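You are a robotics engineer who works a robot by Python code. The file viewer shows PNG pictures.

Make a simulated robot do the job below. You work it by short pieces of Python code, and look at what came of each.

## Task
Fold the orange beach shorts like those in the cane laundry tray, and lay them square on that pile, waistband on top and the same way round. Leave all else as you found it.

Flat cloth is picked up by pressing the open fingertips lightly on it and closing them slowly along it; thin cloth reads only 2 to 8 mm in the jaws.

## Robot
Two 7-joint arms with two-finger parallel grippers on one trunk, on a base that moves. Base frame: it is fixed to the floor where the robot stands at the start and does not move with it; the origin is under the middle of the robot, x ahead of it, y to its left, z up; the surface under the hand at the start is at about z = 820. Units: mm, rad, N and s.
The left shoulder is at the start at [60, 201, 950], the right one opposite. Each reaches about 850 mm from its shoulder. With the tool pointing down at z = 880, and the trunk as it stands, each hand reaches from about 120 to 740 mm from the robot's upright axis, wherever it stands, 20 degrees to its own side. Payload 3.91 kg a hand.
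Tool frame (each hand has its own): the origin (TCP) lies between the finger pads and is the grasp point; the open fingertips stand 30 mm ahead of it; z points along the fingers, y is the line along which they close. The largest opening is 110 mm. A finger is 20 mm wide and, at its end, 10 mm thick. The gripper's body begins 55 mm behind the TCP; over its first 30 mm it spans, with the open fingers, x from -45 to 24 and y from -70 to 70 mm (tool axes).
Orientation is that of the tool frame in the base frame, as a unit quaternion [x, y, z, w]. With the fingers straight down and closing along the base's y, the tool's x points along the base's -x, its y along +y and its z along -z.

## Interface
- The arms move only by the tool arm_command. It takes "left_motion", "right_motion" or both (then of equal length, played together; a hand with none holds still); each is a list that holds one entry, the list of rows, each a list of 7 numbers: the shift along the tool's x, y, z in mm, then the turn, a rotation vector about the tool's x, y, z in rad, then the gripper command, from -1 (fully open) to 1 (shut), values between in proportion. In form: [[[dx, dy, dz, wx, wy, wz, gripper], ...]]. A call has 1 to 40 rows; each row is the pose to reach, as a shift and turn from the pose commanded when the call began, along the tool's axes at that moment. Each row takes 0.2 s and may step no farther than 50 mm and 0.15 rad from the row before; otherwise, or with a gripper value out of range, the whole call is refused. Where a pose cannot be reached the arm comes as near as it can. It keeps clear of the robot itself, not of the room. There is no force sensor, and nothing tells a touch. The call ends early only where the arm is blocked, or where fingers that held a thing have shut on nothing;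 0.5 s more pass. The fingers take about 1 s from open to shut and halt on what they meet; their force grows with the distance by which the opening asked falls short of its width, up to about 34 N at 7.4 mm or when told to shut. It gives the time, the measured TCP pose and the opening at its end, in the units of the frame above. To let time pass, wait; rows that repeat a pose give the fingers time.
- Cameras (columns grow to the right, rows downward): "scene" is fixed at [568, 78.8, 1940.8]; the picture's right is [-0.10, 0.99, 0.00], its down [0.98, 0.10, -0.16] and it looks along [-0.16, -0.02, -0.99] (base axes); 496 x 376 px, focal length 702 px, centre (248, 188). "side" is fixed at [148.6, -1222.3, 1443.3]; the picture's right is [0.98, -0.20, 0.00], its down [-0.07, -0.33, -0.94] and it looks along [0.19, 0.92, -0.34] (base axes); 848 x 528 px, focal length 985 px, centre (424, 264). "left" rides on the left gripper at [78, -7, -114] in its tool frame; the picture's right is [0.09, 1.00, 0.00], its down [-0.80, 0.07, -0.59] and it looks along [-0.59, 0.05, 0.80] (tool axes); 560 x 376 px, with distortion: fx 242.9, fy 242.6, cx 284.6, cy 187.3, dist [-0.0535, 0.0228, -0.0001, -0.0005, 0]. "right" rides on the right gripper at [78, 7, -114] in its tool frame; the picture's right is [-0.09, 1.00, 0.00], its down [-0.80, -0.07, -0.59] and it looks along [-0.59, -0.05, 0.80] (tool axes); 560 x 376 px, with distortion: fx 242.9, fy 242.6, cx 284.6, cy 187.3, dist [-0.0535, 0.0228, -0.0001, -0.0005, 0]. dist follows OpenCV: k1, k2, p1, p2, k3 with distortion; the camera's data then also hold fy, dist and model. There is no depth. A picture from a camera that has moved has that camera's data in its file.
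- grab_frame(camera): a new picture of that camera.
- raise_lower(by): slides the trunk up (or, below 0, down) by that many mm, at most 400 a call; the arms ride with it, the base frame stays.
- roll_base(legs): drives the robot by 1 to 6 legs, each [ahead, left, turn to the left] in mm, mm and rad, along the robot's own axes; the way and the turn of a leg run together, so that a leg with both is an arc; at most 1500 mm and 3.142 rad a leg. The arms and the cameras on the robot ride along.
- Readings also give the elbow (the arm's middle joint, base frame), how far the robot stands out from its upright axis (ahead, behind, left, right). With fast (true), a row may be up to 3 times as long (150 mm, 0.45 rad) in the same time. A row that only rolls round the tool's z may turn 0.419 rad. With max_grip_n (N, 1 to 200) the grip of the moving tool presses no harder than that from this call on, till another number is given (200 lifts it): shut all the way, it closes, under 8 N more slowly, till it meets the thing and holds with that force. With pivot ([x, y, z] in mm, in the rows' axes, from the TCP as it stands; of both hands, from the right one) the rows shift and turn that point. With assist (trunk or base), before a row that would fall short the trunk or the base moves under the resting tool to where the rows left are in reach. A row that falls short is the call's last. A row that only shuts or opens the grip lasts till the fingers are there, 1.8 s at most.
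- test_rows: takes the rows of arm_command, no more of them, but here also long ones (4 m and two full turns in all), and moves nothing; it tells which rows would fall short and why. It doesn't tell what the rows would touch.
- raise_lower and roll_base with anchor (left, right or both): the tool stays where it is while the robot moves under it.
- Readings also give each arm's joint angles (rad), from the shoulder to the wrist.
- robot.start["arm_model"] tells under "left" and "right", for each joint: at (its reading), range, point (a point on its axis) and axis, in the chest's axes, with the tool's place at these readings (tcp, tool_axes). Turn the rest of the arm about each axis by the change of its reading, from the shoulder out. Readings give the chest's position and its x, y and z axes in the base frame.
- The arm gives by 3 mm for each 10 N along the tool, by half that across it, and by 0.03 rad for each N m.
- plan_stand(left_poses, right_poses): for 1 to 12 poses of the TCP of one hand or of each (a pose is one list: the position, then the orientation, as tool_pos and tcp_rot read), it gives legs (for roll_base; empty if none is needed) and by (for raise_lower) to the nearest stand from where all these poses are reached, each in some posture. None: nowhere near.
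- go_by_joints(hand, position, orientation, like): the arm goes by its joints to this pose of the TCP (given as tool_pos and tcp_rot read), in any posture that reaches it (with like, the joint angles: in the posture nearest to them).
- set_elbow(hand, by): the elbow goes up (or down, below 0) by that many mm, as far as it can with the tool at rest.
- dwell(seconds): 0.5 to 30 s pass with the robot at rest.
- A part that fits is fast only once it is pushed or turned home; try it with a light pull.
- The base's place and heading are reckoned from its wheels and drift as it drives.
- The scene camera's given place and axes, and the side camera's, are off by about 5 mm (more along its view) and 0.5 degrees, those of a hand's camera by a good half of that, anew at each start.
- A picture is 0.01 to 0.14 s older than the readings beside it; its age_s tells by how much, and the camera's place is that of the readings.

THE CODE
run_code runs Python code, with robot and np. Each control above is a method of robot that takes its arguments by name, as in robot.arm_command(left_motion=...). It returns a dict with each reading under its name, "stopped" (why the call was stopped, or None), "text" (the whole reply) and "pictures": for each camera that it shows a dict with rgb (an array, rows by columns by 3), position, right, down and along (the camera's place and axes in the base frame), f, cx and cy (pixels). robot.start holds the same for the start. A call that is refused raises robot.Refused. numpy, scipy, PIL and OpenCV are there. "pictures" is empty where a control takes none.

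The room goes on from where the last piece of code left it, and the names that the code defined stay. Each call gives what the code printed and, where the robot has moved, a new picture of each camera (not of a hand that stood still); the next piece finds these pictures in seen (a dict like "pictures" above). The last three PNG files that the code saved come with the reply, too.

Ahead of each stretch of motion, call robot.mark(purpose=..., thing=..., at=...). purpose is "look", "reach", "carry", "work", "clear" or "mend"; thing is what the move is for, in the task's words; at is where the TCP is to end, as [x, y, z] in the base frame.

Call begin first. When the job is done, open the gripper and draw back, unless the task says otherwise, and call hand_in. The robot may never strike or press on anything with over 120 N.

Request:
begin()

```text
The code runs in /workdir/runs/start0.
t: 0.0
left_tool_pos: [436.6, 267.8, 986.6]
left_tcp_rot: [0.0, 1.0, -0.001, 0.0]
left_width: 110.0
left_joint angles: [-0.068, 0.22, -0.014, 1.609, -0.354, 1.346, 0.14]
left_elbow: [134.0, 310.0, 1262.0]
right_tool_pos: [423.3, -138.3, 992.3]
right_tcp_rot: [-0.001, 1.0, 0.0, 0.0]
right_width: 110.0
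right_joint angles: [-0.346, 0.293, 0.042, 1.646, -0.344, 1.351, 0.485]
right_elbow: [152.0, -281.0, 1266.0]
trunk travel left (down, up): [-394.0, 196.0]
robot x, y, heading: [-3.0, 0.7, 0.0]
stands out: [480.0, 290.0, 370.0, 350.0]
chest position: [1.5, 0.2, 950.1]
chest axes: [[1.0, 0.0, -0.0016], [0.0, 1.0, -0.0003], [0.0016, 0.0003, 1.0]]
at 0 s; pictures: scene, right, left, side
```

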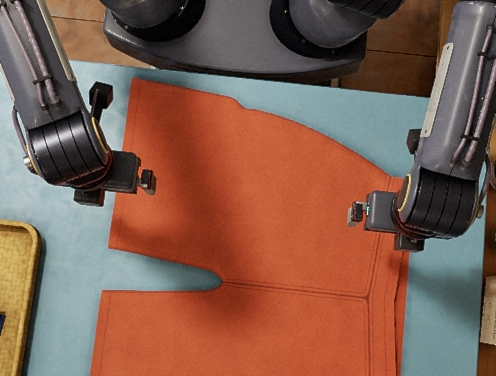

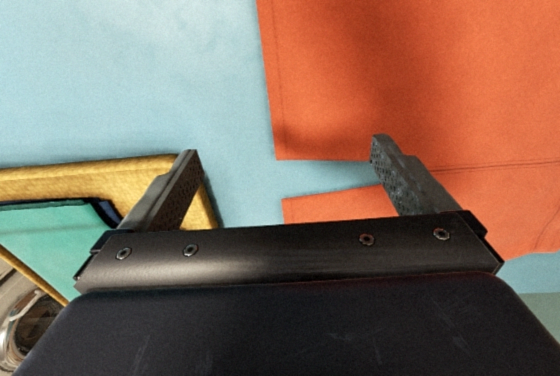

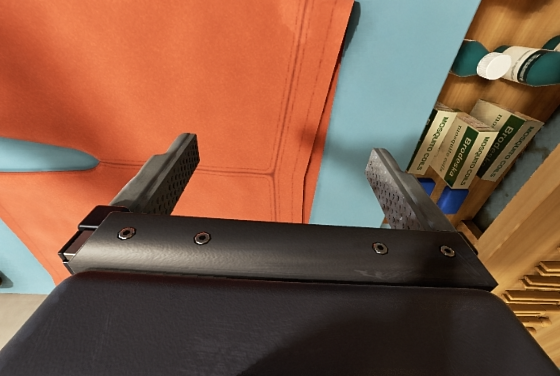

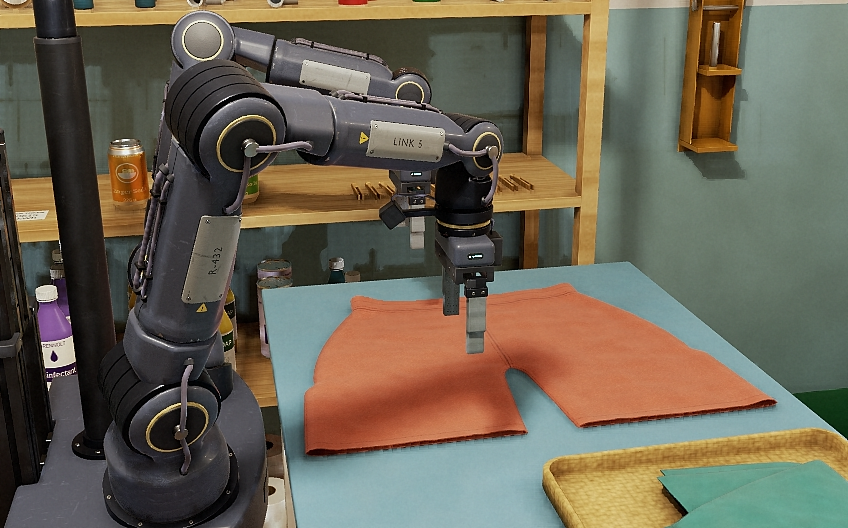

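```python
from PIL import Image
import cv2, json
st=robot.start
print(st.keys())
P=st['pictures']
for k,v in P.items():
    print(k,{a:(b if a!='rgb' else b.shape) for a,b in v.items()})
def save(pic,name,s=2,box=None):
    im=pic['rgb'] if isinstance(pic,dict) else pic
    if box: im=im[box[1]:box[3],box[0]:box[2]]
    im=cv2.resize(np.ascontiguousarray(im),None,fx=s,fy=s,interpolation=cv2.INTER_CUBIC)
    Image.fromarray(im).save(name)
save(P['scene'],'a.png',3)
save(P['side'],'b.png',3,(500,380,848,528))
save(P['right'],'c.png',3)
print(st['arm_model'])
```

```text
dict_keys(['stopped', 'text', 't', 'left_tool_pos', 'left_tcp_rot', 'left_width', 'left_joint angles', 'left_elbow', 'right_tool_pos', 'right_tcp_rot', 'right_width', 'right_joint angles', 'right_elbow', 'trunk travel left (down, up)', 'robot x, y, heading', 'stands out', 'chest position', 'chest axes', 'pictures', 'arm_model'])
scene {'position': array([ 568. ,   78.8, 1940.8]), 'right': array([-0.105 ,  0.9945,  0.    ]), 'down': array([ 0.9819,  0.1037, -0.1583]), 'along': array([-0.1575, -0.0166, -0.9874]), 'f': 701.6, 'cx': 248.0, 'cy': 188.0, 'age_s': 0.027, 'rgb': (376, 496, 3)}
right {'position': array([ 345.5, -131.2, 1105.7]), 'right': array([ 0.0859,  0.9963, -0.0019]), 'down': array([ 0.8005, -0.0679,  0.5956]), 'along': array([ 0.5933, -0.0527, -0.8034]), 'f': 242.9, 'cx': 284.6, 'cy': 187.3, 'fy': 242.6, 'dist': array([-0.0535,  0.0228, -0.0001, -0.0005,  0.    ]), 'model': 'radial', 'age_s': 0.037, 'rgb': (376, 560, 3)}
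left {'position': array([ 358.5,  261.3, 1100.4]), 'right': array([-0.0894,  0.996 , -0.0037]), 'down': array([0.8009, 0.0741, 0.5943]), 'along': array([ 0.5922,  0.0502, -0.8043]), 'f': 242.9, 'cx': 284.6, 'cy': 187.3, 'fy': 242.6, 'dist': array([-0.0535,  0.0228, -0.0001, -0.0005,  0.    ]), 'model': 'radial', 'age_s': 0.033, 'rgb': (376, 560, 3)}
side {'position': array([  148.6, -1222.3,  1443.3]), 'right': array([ 0.9794, -0.202 ,  0.    ]), 'down': array([-0.069 , -0.3344, -0.9399]), 'along': array([ 0.1899,  0.9205, -0.3414]), 'f': 985.3, 'cx': 424.0, 'cy': 264.0, 'age_s': 0.03, 'rgb': (528, 848, 3)}
{'left': {'at': [-0.06754, 0.21991, -0.01466, 1.60902, -0.355, 1.34547, 0.13928], 'range': [[-2.25147, 2.25147], [-1.46608, 2.05949], [-2.56563, 2.56563], [0.03491, 2.6529], [-2.86234, 2.86234], [-2.00713, 2.00713], [-3.00197, 3.00197]], 'point': [[58.7, 146.0, -150.8], [58.5, 201.2, 0.4], [80.4, 233.7, 93.9], [131.6, 309.5, 312.1], [228.0, 296.0, 290.0], [432.9, 267.4, 243.2], [433.1, 267.4, 173.2]], 'axis': [[-0.0015, 0.3427, 0.9395], [0.068, 0.9373, -0.3418], [-0.2162, -0.3206, -0.9222], [0.0536, 0.9392, -0.3391], [-0.9659, 0.1349, 0.2209], [0.1383, 0.9904, -0.0001], [-0.0025, 0.0005, 1.0]], 'slides': [False, False, False, False, False, False, False], 'tcp': [433.5, 267.3, 38.2], 'tool_axes': [[-1.0, -0.0005, -0.0025], [-0.0005, 1.0, -0.0005], [0.0025, -0.0005, -1.0]]}, 'right': {'at': [-0.34575, 0.29339, 0.04119, 1.64567, -0.34383, 1.35036, 0.48555], 'range': [[-2.25147, 2.25147], [-1.46608, 2.05949], [-2.56563, 2.56563], [0.03491, 2.6529], [-2.86234, 2.86234], [-2.00713, 2.00713], [-3.00197, 3.00197]], 'point': [[58.7, -146.4, -150.9], [58.5, -201.7, 0.3], [85.9, -225.6, 94.9], [150.0, -281.5, 315.7], [236.2, -236.0, 294.2], [419.3, -139.1, 248.6], [419.6, -139.0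, 178.6]], 'axis': [[0.0015, 0.3431, -0.9393], [-0.3395, 0.8837, 0.3223], [0.2707, -0.2364, 0.9332], [-0.3763, 0.8663, 0.3286], [0.8634, 0.4565, -0.215], [-0.4676, 0.884, -0.0006], [0.0037, 0.0012, -1.0]], 'slides': [False, False, False, False, False, False, False], 'tcp': [420.1, -138.9, 43.6], 'tool_axes': [[-1.0, -0.0011, -0.0037], [-0.0011, 1.0, 0.0012], [0.0037, 0.0012, -1.0]]}}
at 0 s; pictures: a.png, b.png, c.png
```

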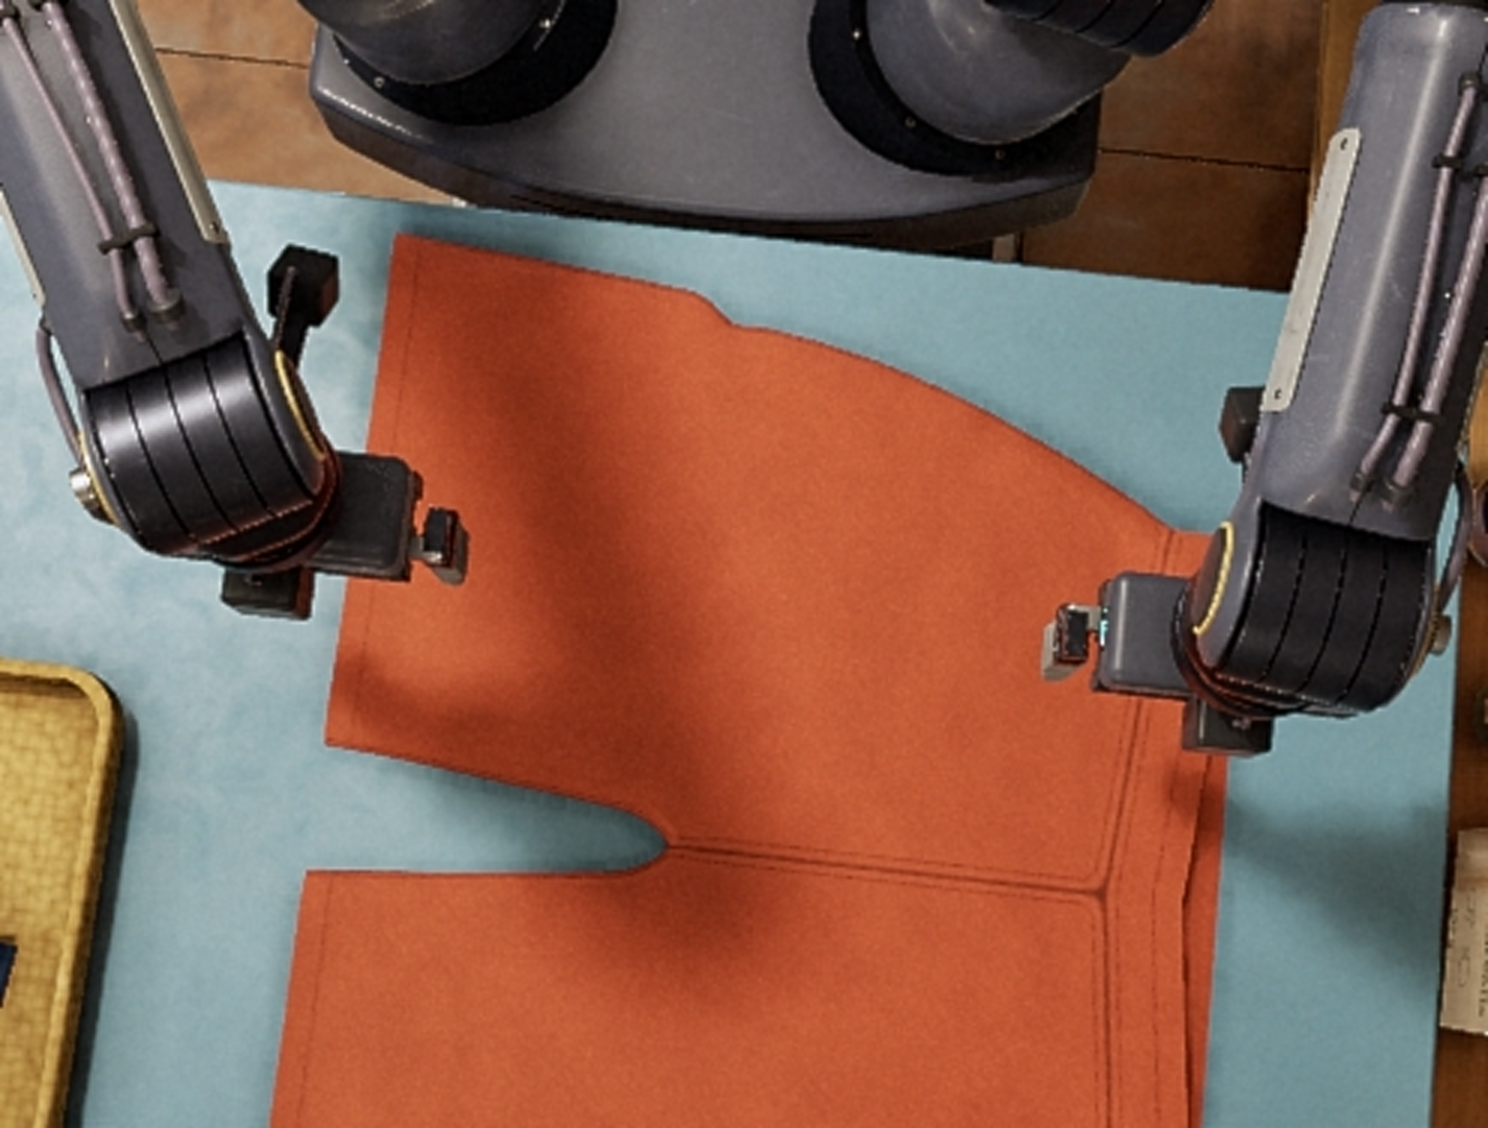

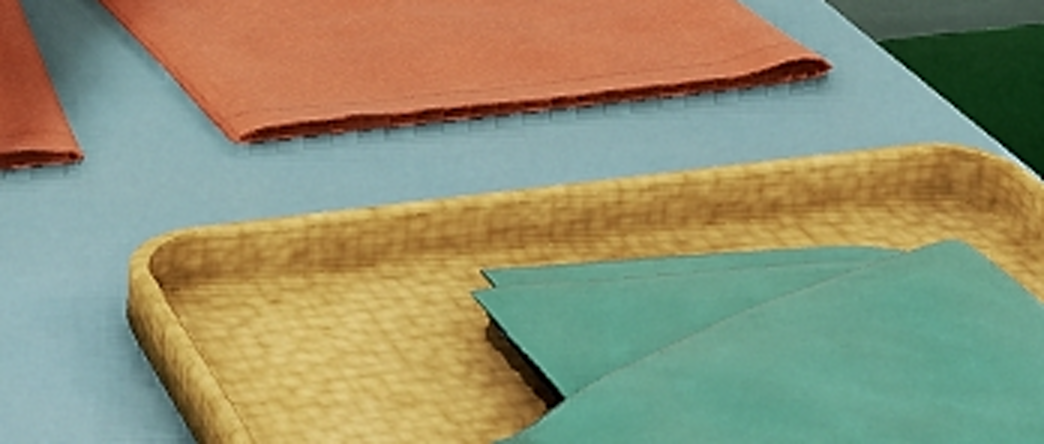

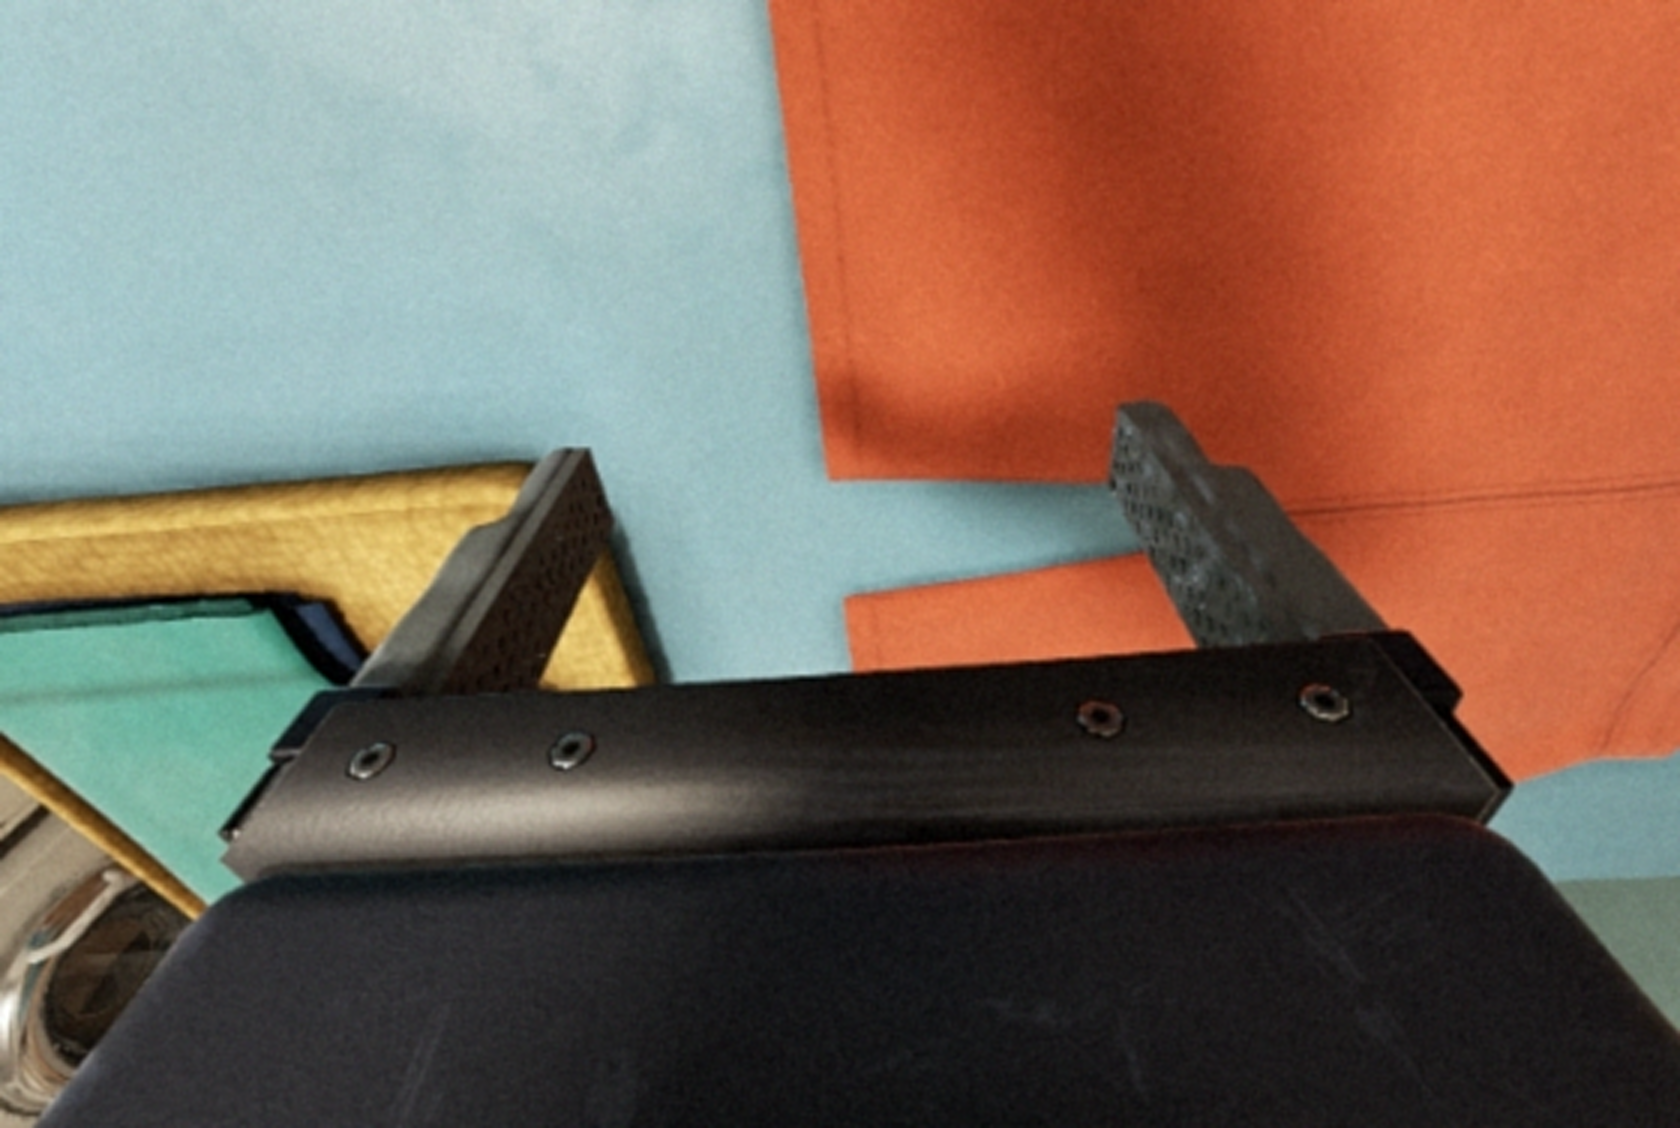

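```python
from scipy.spatial.transform import Rotation as R
def proj(pic,X):
    X=np.asarray(X,float); d=X-pic['position']
    a=d@pic['along']; x=d@pic['right']/a; y=d@pic['down']/a
    if 'dist' in pic:
        k1,k2,p1,p2,k3=pic['dist']; r2=x*x+y*y
        s=1+k1*r2+k2*r2*r2
        x,y=x*s+2*p1*x*y+p2*(r2+2*x*x), y*s+p1*(r2+2*y*y)+2*p2*x*y
    u=pic['f']*x+pic['cx']; v=pic.get('fy',pic['f'])*y+pic['cy']
    u=np.where(a>1,u,-1e4)
    return np.stack([u,v],-1)
def ray(pic,u,v):
    x=(u-pic['cx'])/pic['f']; y=(v-pic['cy'])/pic.get('fy',pic['f'])
    if 'dist' in pic:
        K=np.array([[pic['f'],0,pic['cx']],[0,pic['fy'],pic['cy']],[0,0,1]])
        x,y=cv2.undistortPoints(np.array([[[u,v]]],float),K,np.array(pic['dist']))[0,0]
    d=pic['along']+x*pic['right']+y*pic['down']
    return d/np.linalg.norm(d)
def hit(pic,u,v,z=820):
    d=ray(pic,u,v); t=(z-pic['position'][2])/d[2]
    return pic['position']+t*d
def tri(obs):
    A=np.zeros((3,3));b=np.zeros(3)
    for pic,u,v in obs:
        d=ray(pic,u,v); M=np.eye(3)-np.outer(d,d); A+=M; b+=M@pic['position']
    X=np.linalg.solve(A,b)
    return X,[np.round(proj(p,X)-[u,v],1) for p,u,v in obs]
def top(pic,z=820,xr=(100,1000),yr=(-800,500),s=1.0,name=None,grid=100):
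    # robot-eye map: up = +x, left=+y
    xs=np.arange(xr[1],xr[0],-1/s); ys=np.arange(yr[1],yr[0],-1/s)
    Y,X=np.meshgrid(ys,xs)
    uv=proj(pic,np.stack([X,Y,np.full_like(X,z)],-1)).astype(np.float32)
    im=cv2.remap(np.ascontiguousarray(pic['rgb']),uv[...,0],uv[...,1],cv2.INTER_CUBIC)
    if grid:
        ov=im.copy()
        for x in range(int(np.ceil(xr[0]/grid)*grid),int(xr[1])+1,grid):
            r=int(round((xr[1]-x)*s)); cv2.line(ov,(0,r),(im.shape[1],r),(255,255,255),1); cv2.putText(im,str(x),(2,r-2),0,0.45,(255,255,0),1);cv2.putText(ov,str(x),(2,r-2),0,0.45,(255,255,0),1)
        for y in range(int(np.ceil(yr[0]/grid)*grid),int(yr[1])+1,grid):
            c=int(round((yr[1]-y)*s)); cv2.line(ov,(c,0),(c,im.shape[0]),(255,255,255),1); cv2.putText(im,str(y),(c+2,12),0,0.45,(255,255,0),1);cv2.putText(ov,str(y),(c+2,12),0,0.45,(255,255,0),1)
        im=cv2.addWeighted(im,0.65,ov,0.35,0)
    if name: Image.fromarray(im).save(name)
    return im
top(P['scene'],name='a.png');top(P['side'],name='b.png');top(P['right'],name='c.png')
print(tri([(P['scene'],133,78),(P['side'],305,453)]))
print(tri([(P['scene'],108.5,248),(P['side'],527,432),(P['right'],276.5,159.5)]))
print(tri([(P['scene'],101.7,290.3),(P['side'],578,426.5),(P['right'],281.7,199.5)]))
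```

```text
(array([ 220.70402382, -151.40699925,  808.54960897]), [array([ 0.2, -0.7]), array([1. , 0.2])])
(array([ 508.47384343, -155.35694372,  810.18694239]), [array([-1.3, -0.2]), array([ 3.5, -2. ]), array([ 1.2, -3.9])])
(array([ 576.97281131, -155.80714523,  812.48960451]), [array([-0.9,  0.2]), array([ 3.3, -3.2]), array([ 0.3, -4.2])])
at 0 s; pictures: a.png, b.png, c.png
```

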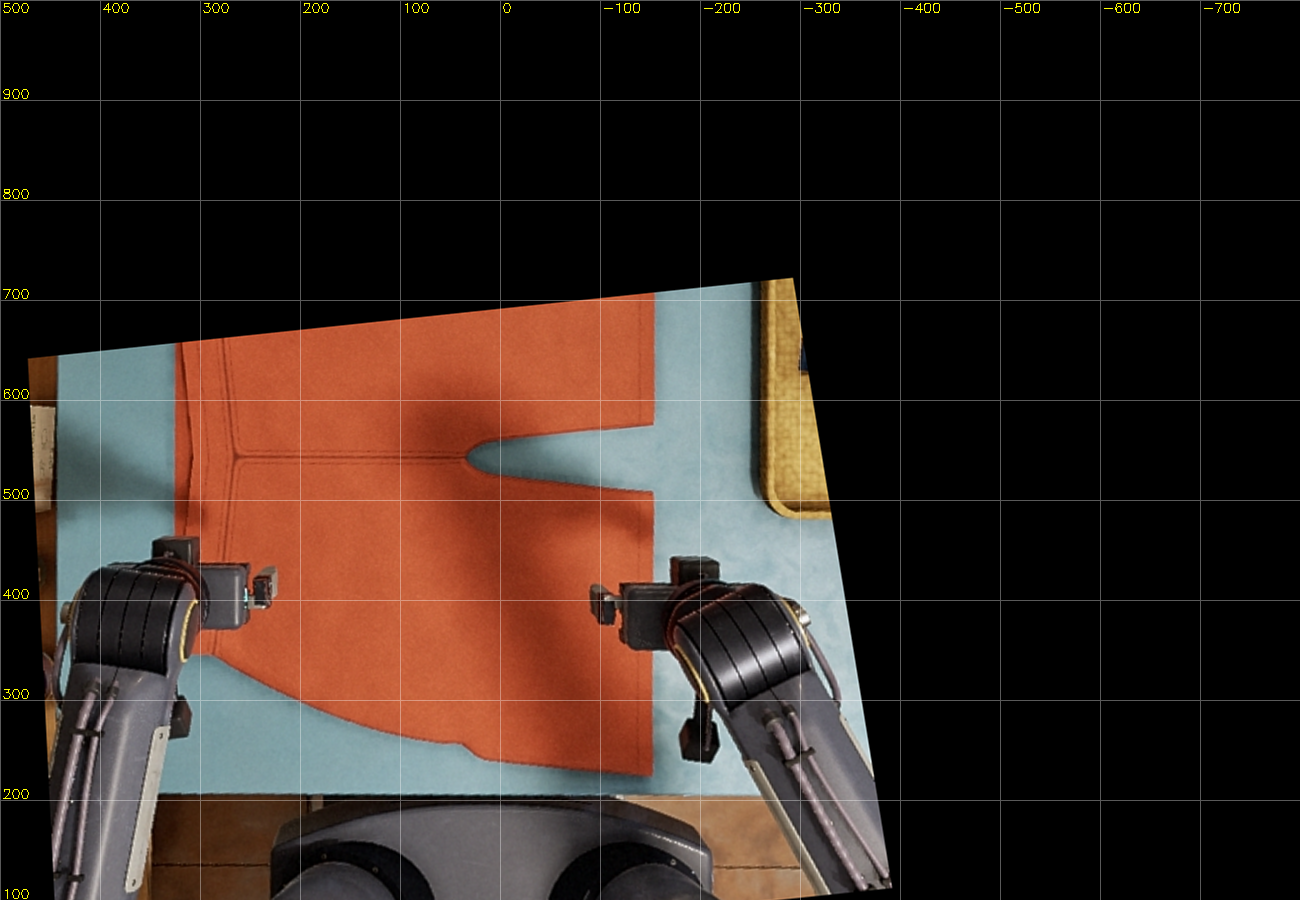

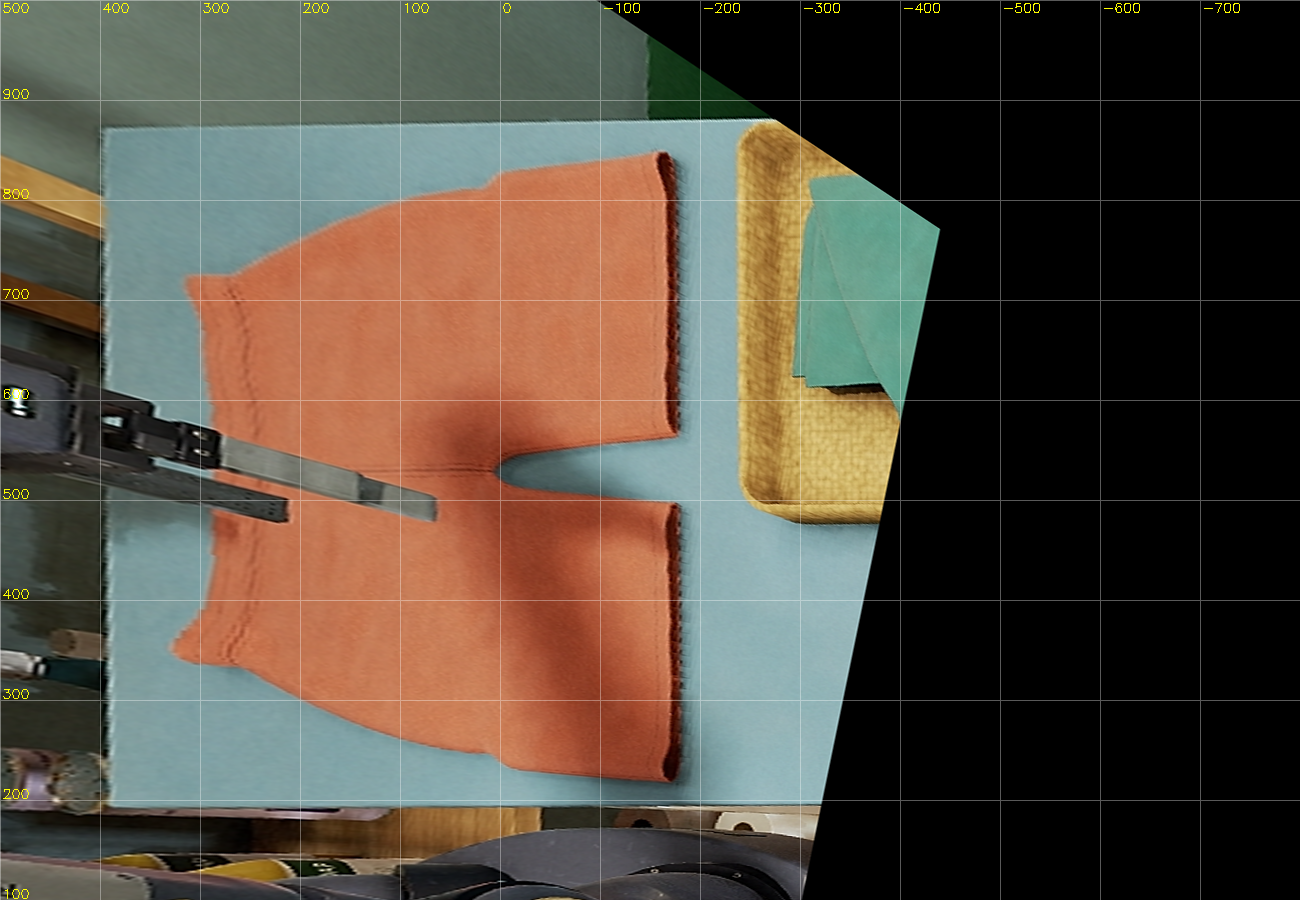

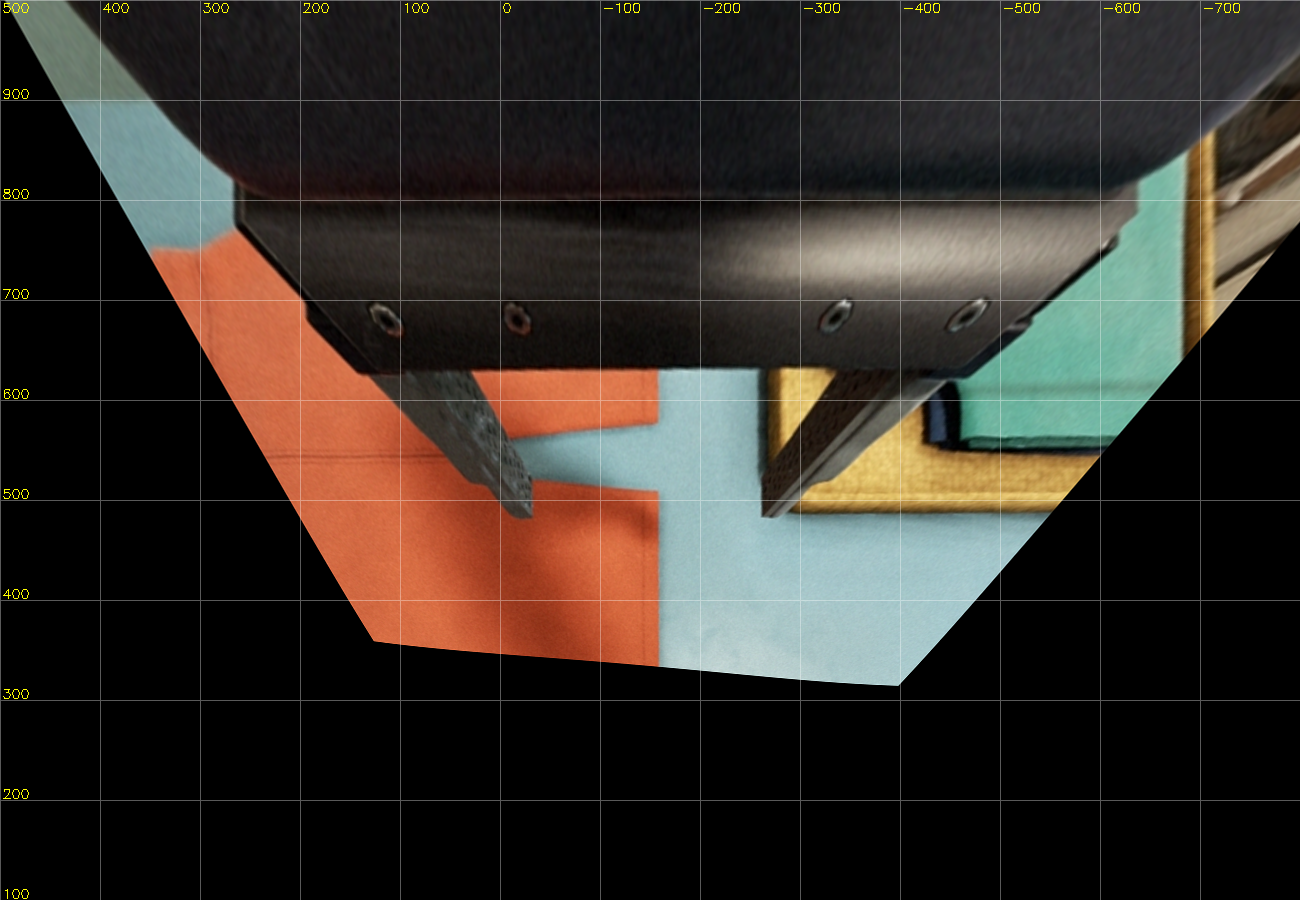

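```python
save(P['side'],'a.png',4,(0,330,380,528))
save(P['scene'],'b.png',5,(80,30,400,130))
save(P['left'],'c.png',3)
R0=R.from_quat([0,1,0,0])
def ori(yaw=0,pitch=0,roll=0):
    # degrees. pitch>0: fingers point to hand's forward (+x at yaw 0); roll>0: fingers point to +y at yaw 0
    return R.from_euler('z',yaw,degrees=True)*R.from_euler('x',roll,degrees=True)*R.from_euler('y',-pitch,degrees=True)*R0
print(ori(0,20).as_matrix().round(2), ori(0,0,20).as_matrix().round(2))
cmd={h:[np.array(st[h+'_tool_pos'],float),R.from_quat(st[h+'_tcp_rot']),-1.0] for h in('left','right')}
last=st
def torows(h,poses):
    p0,r0,_=cmd[h]
    return [[*map(float,r0.inv().apply(np.array(p)-p0)),*map(float,(r0.inv()*r).as_rotvec()),float(g)] for p,r,g in poses]
def lin(a,b,n,ease=True):
    out=[]
    dv=(a[1].inv()*b[1]).as_rotvec()
    for i in range(1,n+1):
        t=i/n
        if ease: t=0.5*t+0.5*(t*t*(3-2*t))
        out.append([np.array(a[0])*(1-t)+np.array(b[0])*t, a[1]*R.from_rotvec(dv*t), a[2]*(1-t)+b[2]*t])
    return out
def test(**k):
    r=robot.test_rows(**{h+'_motion':[torows(h,v)] for h,v in k.items()}); return r['text']
print(test(right=lin(cmd['right'],[[545,-450,1090],ori(0,15),-1],10)))
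def pq(p,r): return [*map(float,p),*map(float,r.as_quat())]
print(robot.plan_stand(left_poses=[pq([735,300,850],ori(90))],right_poses=[pq([850,-130,850],ori(90))]))
print(robot.plan_stand(left_poses=[pq([720,300,845],ori(0,30))],right_poses=[pq([830,-130,843],ori(0,45))]))
```

```text
[[-0.94  0.    0.34]
 [ 0.    1.    0.  ]
 [-0.34  0.   -0.94]] [[-1.    0.    0.  ]
 [ 0.    0.94  0.34]
 [ 0.    0.34 -0.94]]
every row is in reach
{'stopped': None, 'text': 'legs: [[1200.0, 75.0, 0.0]]\nby: 100.0', 'legs': [[1200.0, 75.0, 0.0]], 'by': 100.0, 'pictures': {}}
{'stopped': None, 'text': 'legs: [[150.0, 0.0, 0.0]]\nby: -100.0', 'legs': [[150.0, 0.0, 0.0]], 'by': -100.0, 'pictures': {}}
at 0 s; pictures: scene, side, a.png, b.png, c.png
```

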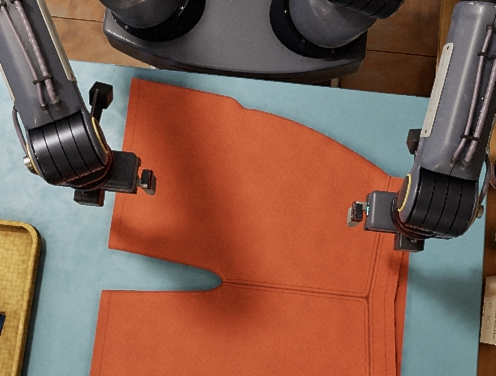

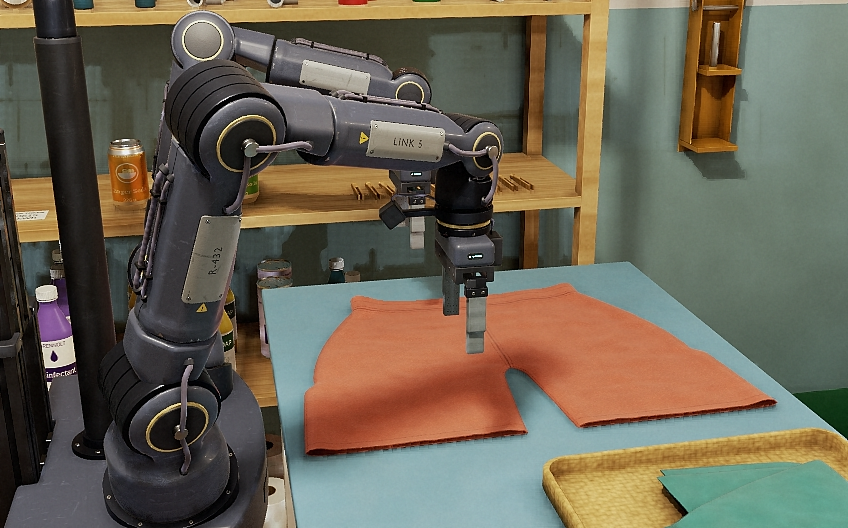

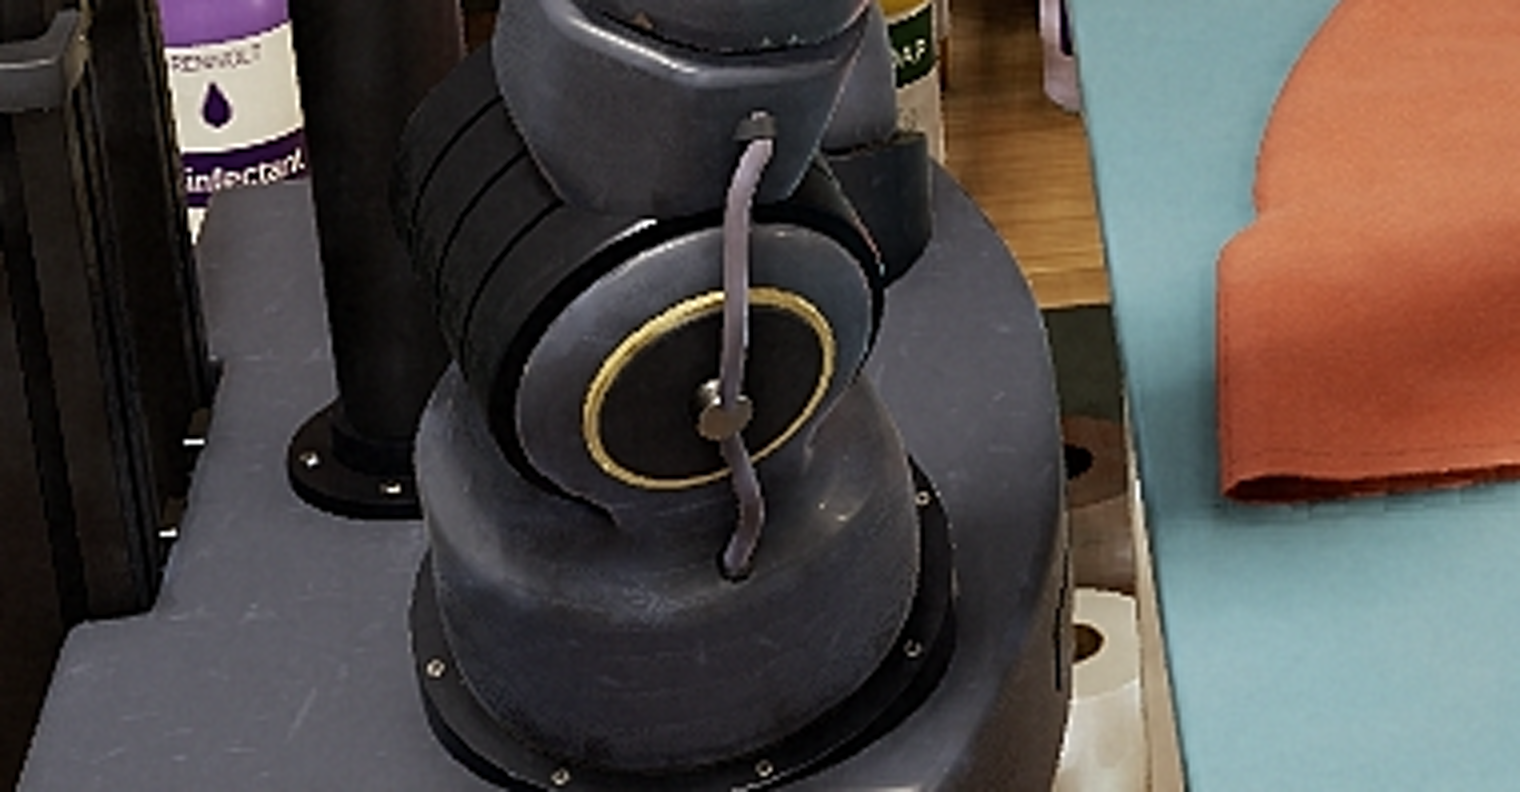

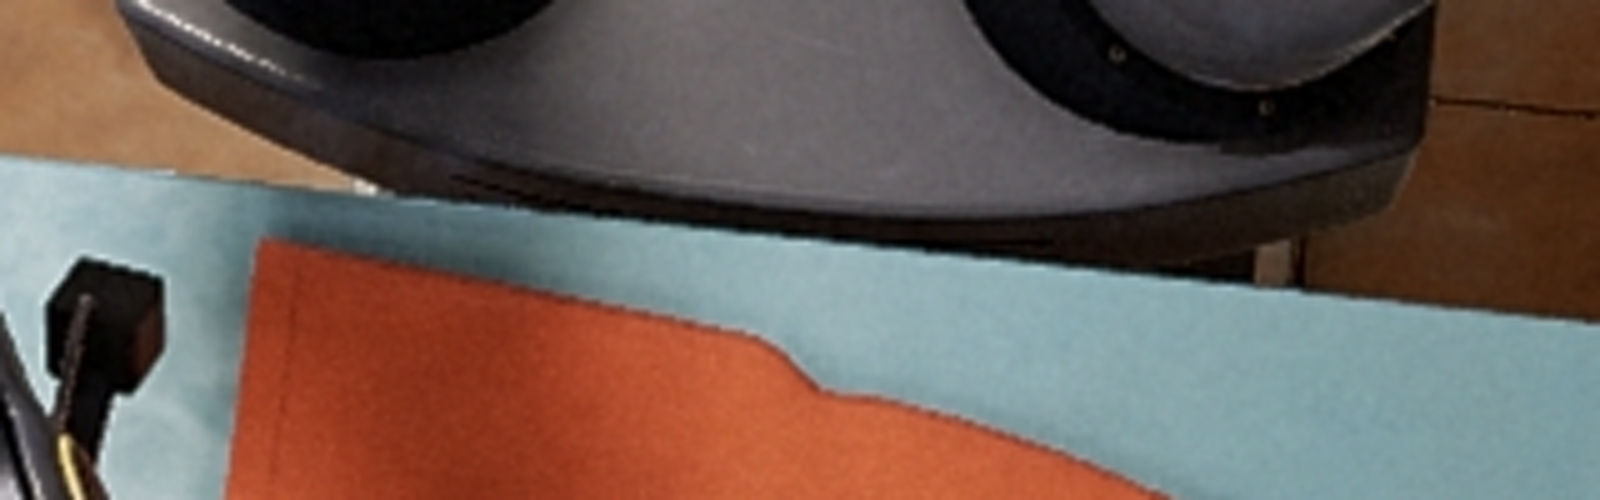

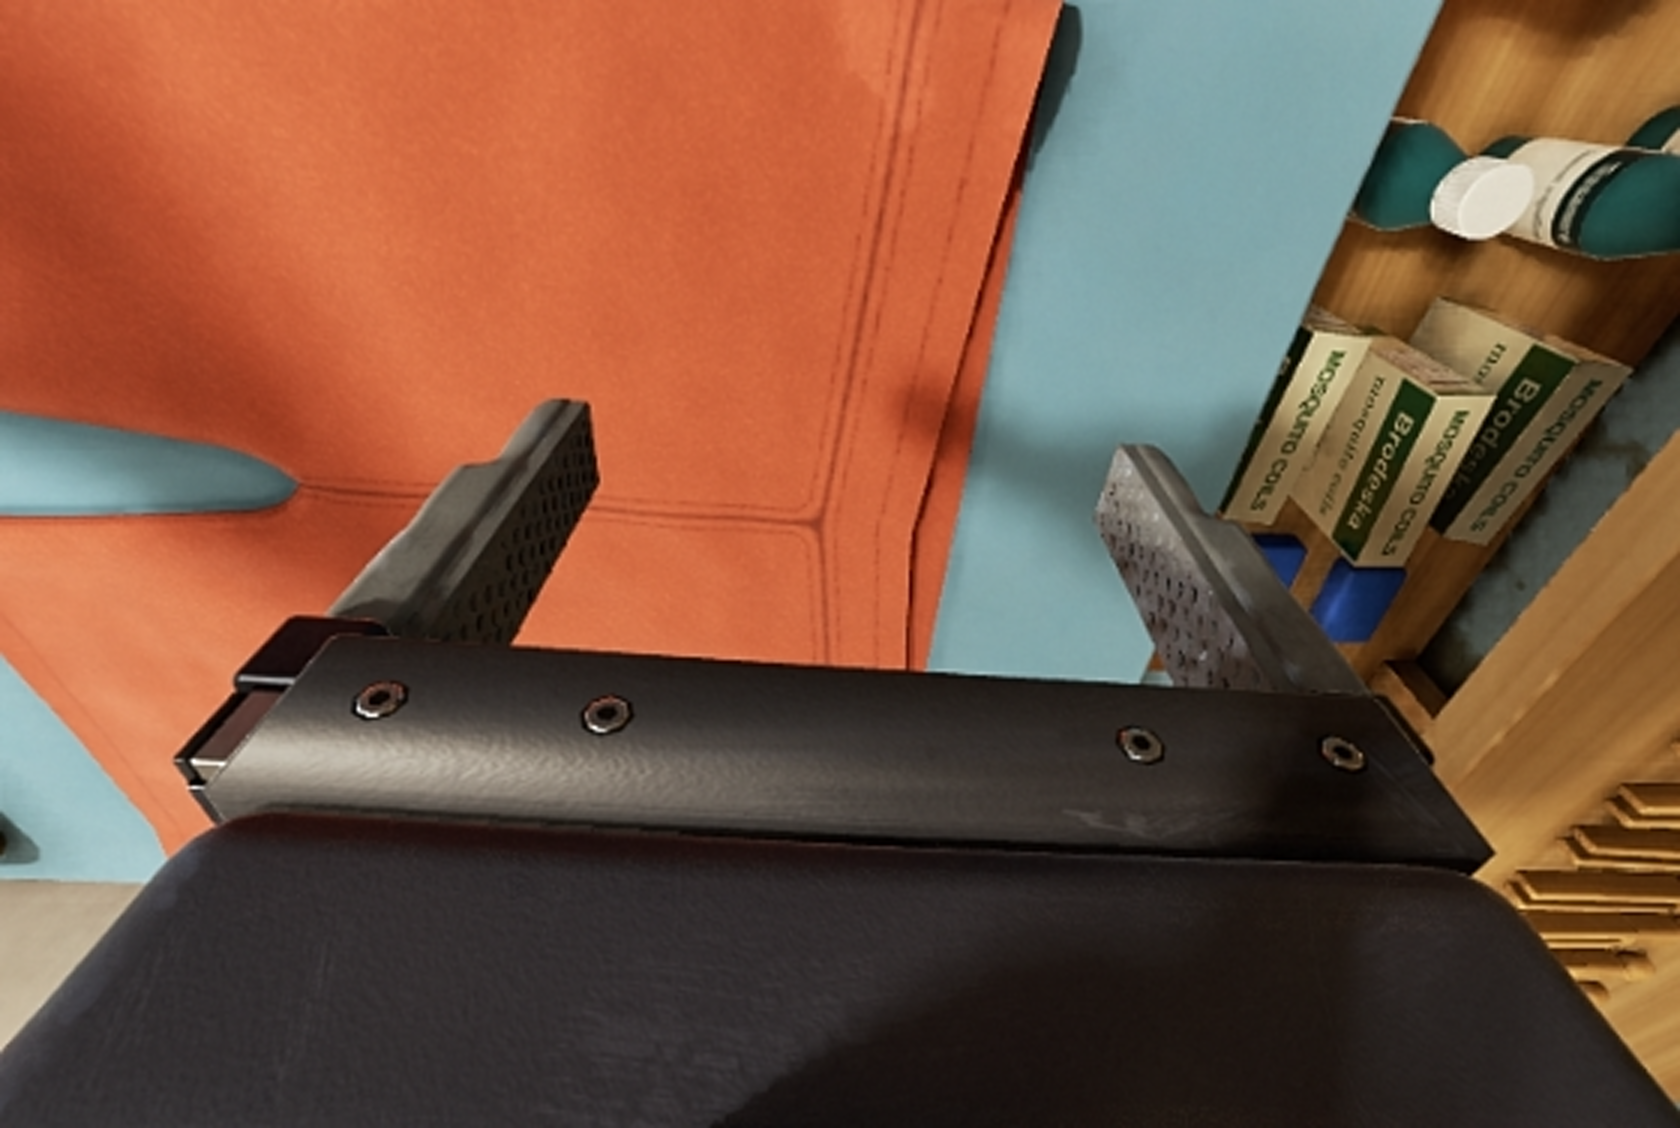

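```python
def run(extra={},**k):
    global last
    args={h+'_motion':[torows(h,v)] for h,v in k.items()}
    r=robot.arm_command(**args,**extra); last=r
    for h,v in k.items():
        cmd[h]=[np.array(v[-1][0],float),v[-1][1],v[-1][2]]
        e=np.array(r[h+'_tool_pos'])-cmd[h][0]; er=(R.from_quat(r[h+'_tcp_rot'])*cmd[h][1].inv()).as_rotvec()
        print(h,'pos',r[h+'_tool_pos'],'err',e.round(1),'rot err',er.round(3),'w',r[h+'_width'],'elbow',r[h+'_elbow'],'q',r[h+'_joint angles'])
    print('t',r['t'],'stopped',r['stopped'],'chest',r['chest position'])
    if r['stopped']: print(r['text'])
    return r
robot.mark(purpose='look',thing='pile of shorts in the cane laundry tray',at=[560,-460,1085])
m=lin(cmd['right'],[[560,-460,1085],ori(0,14),-1],10)
print(test(right=m))
r=run(right=m)
print(r['text'])
L1=r['pictures']
save(L1['right'],'a.png',3)
top(L1['right'],z=850,xr=(400,1000),yr=(-800,-200),s=2,name='b.png',grid=50)
```

```text
every row is in reach
right pos [558.7, -460.6, 1085.4] err [-1.3 -0.6  0.4] rot err [0.004 0.002 0.   ] w 110.0 elbow [231.0, -339.0, 1208.0] q [0.236, 0.546, -0.11, 0.649, -0.182, 1.599, -0.401]
t 3.2 stopped None chest [1.8, -0.4, 950.2]
t: 3.2
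left_tool_pos: [436.6, 267.3, 987.0]
left_tcp_rot: [0.0, 1.0, 0.0, -0.001]
left_width: 110.0
left_joint angles: [-0.068, 0.22, -0.014, 1.609, -0.354, 1.347, 0.138]
left_elbow: [133.0, 310.0, 1262.0]
right_tool_pos: [558.7, -460.6, 1085.4]
right_tcp_rot: [0.0, 0.993, 0.002, 0.121]
right_width: 110.0
right_joint angles: [0.236, 0.546, -0.11, 0.649, -0.182, 1.599, -0.401]
right_elbow: [231.0, -339.0, 1208.0]
right joints allow a turn about the tool's z of: [3.491, -2.618]
trunk travel left (down, up): [-394.0, 196.0]
robot x, y, heading: [-3.0, 0.7, 0.0]
stands out: [590.0, 290.0, 370.0, 530.0]
chest position: [1.8, -0.4, 950.2]
chest axes: [[1.0, 0.0, -0.0019], [0.0, 1.0, 0.0004], [0.0019, -0.0004, 1.0]]
Traceback (most recent call last):
  File "code4", line 19, in <module>
    save(L1['right'],'a.png',3)
         ~~^^^^^^^^^
KeyError: 'right'
at 3 s; pictures: scene, right, side
```

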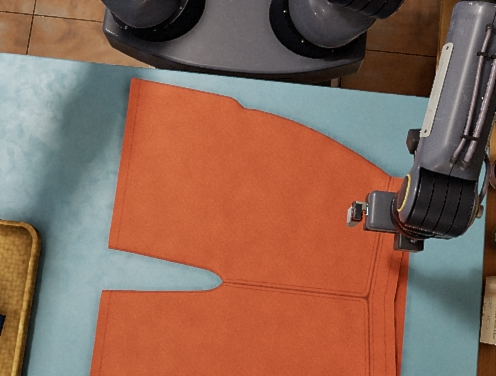

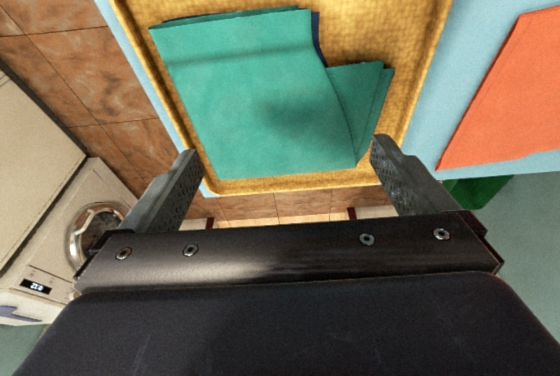

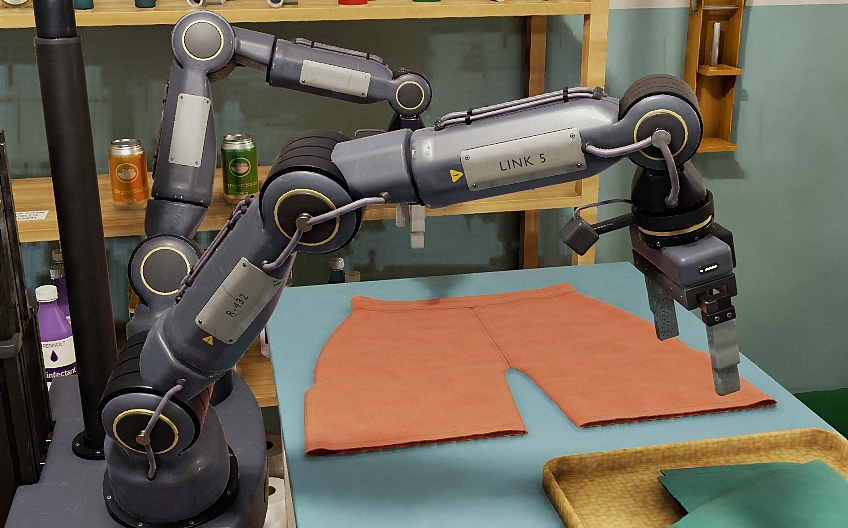

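```python
L1=dict(seen)
print(r['pictures'].keys(), seen.keys())
save(L1['right'],'a.png',5,(110,0,450,210))
top(L1['right'],z=850,xr=(400,1000),yr=(-800,-200),s=2,name='b.png',grid=50)
save(L1['side'],'c.png',6,(620,430,848,528))
print(tri([(L1['right'],394,69),(L1['side'],660,469.5)]))
print(tri([(L1['right'],383.5,60.5),(L1['side'],657,477.5)]))
print(tri([(L1['right'],355,167),(L1['side'],820,460)]))
print(tri([(L1['right'],310,9.5),(P['right'],91,202)]))
print(tri([(L1['right'],437,169.5),(L1['side'],578,426.5),(L1['scene'],101.7,290.3)]))
print(tri([(L1['right'],521,13),(L1['side'],578,426.5),(L1['scene'],101.7,290.3)]))
print(tri([(L1['right'],437,169.5),(L1['side'],777,402)]))
```

```text
dict_keys([]) dict_keys(['scene', 'right', 'left', 'side'])
(array([ 623.46412167, -299.52683689,  825.78426231]), [array([ 0.8, -2.4]), array([ 2.7, -0.7])])
(array([ 609.92033929, -318.66203839,  828.14093432]), [array([ 0.6, -1.7]), array([ 1.9, -0.5])])
(array([ 805.39970672, -336.30473334,  841.2042716 ]), [array([-0.1, -2.6]), array([ 3.2, -3.1])])
(array([ 537.9109959 , -423.93876544,  848.6327376 ]), [array([0.1, 0.1]), array([-0. , -0.1])])
(array([ 613.02045303, -202.64138045,  889.53807635]), [array([ 54.9, -94.7]), array([ 47.7, -43. ]), array([-46.5,  20.6])])
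(array([ 574.40438966, -152.09660042,  811.18848059]), [array([-6. ,  0.7]), array([ 0.4, -3.5]), array([ 1.8, -1.2])])
(array([ 874.63544977, -131.43708692,  802.83059966]), [array([-0.2, -2. ]), array([ 2.3, -2.5])])
at 3 s; pictures: a.png, b.png, c.png
```

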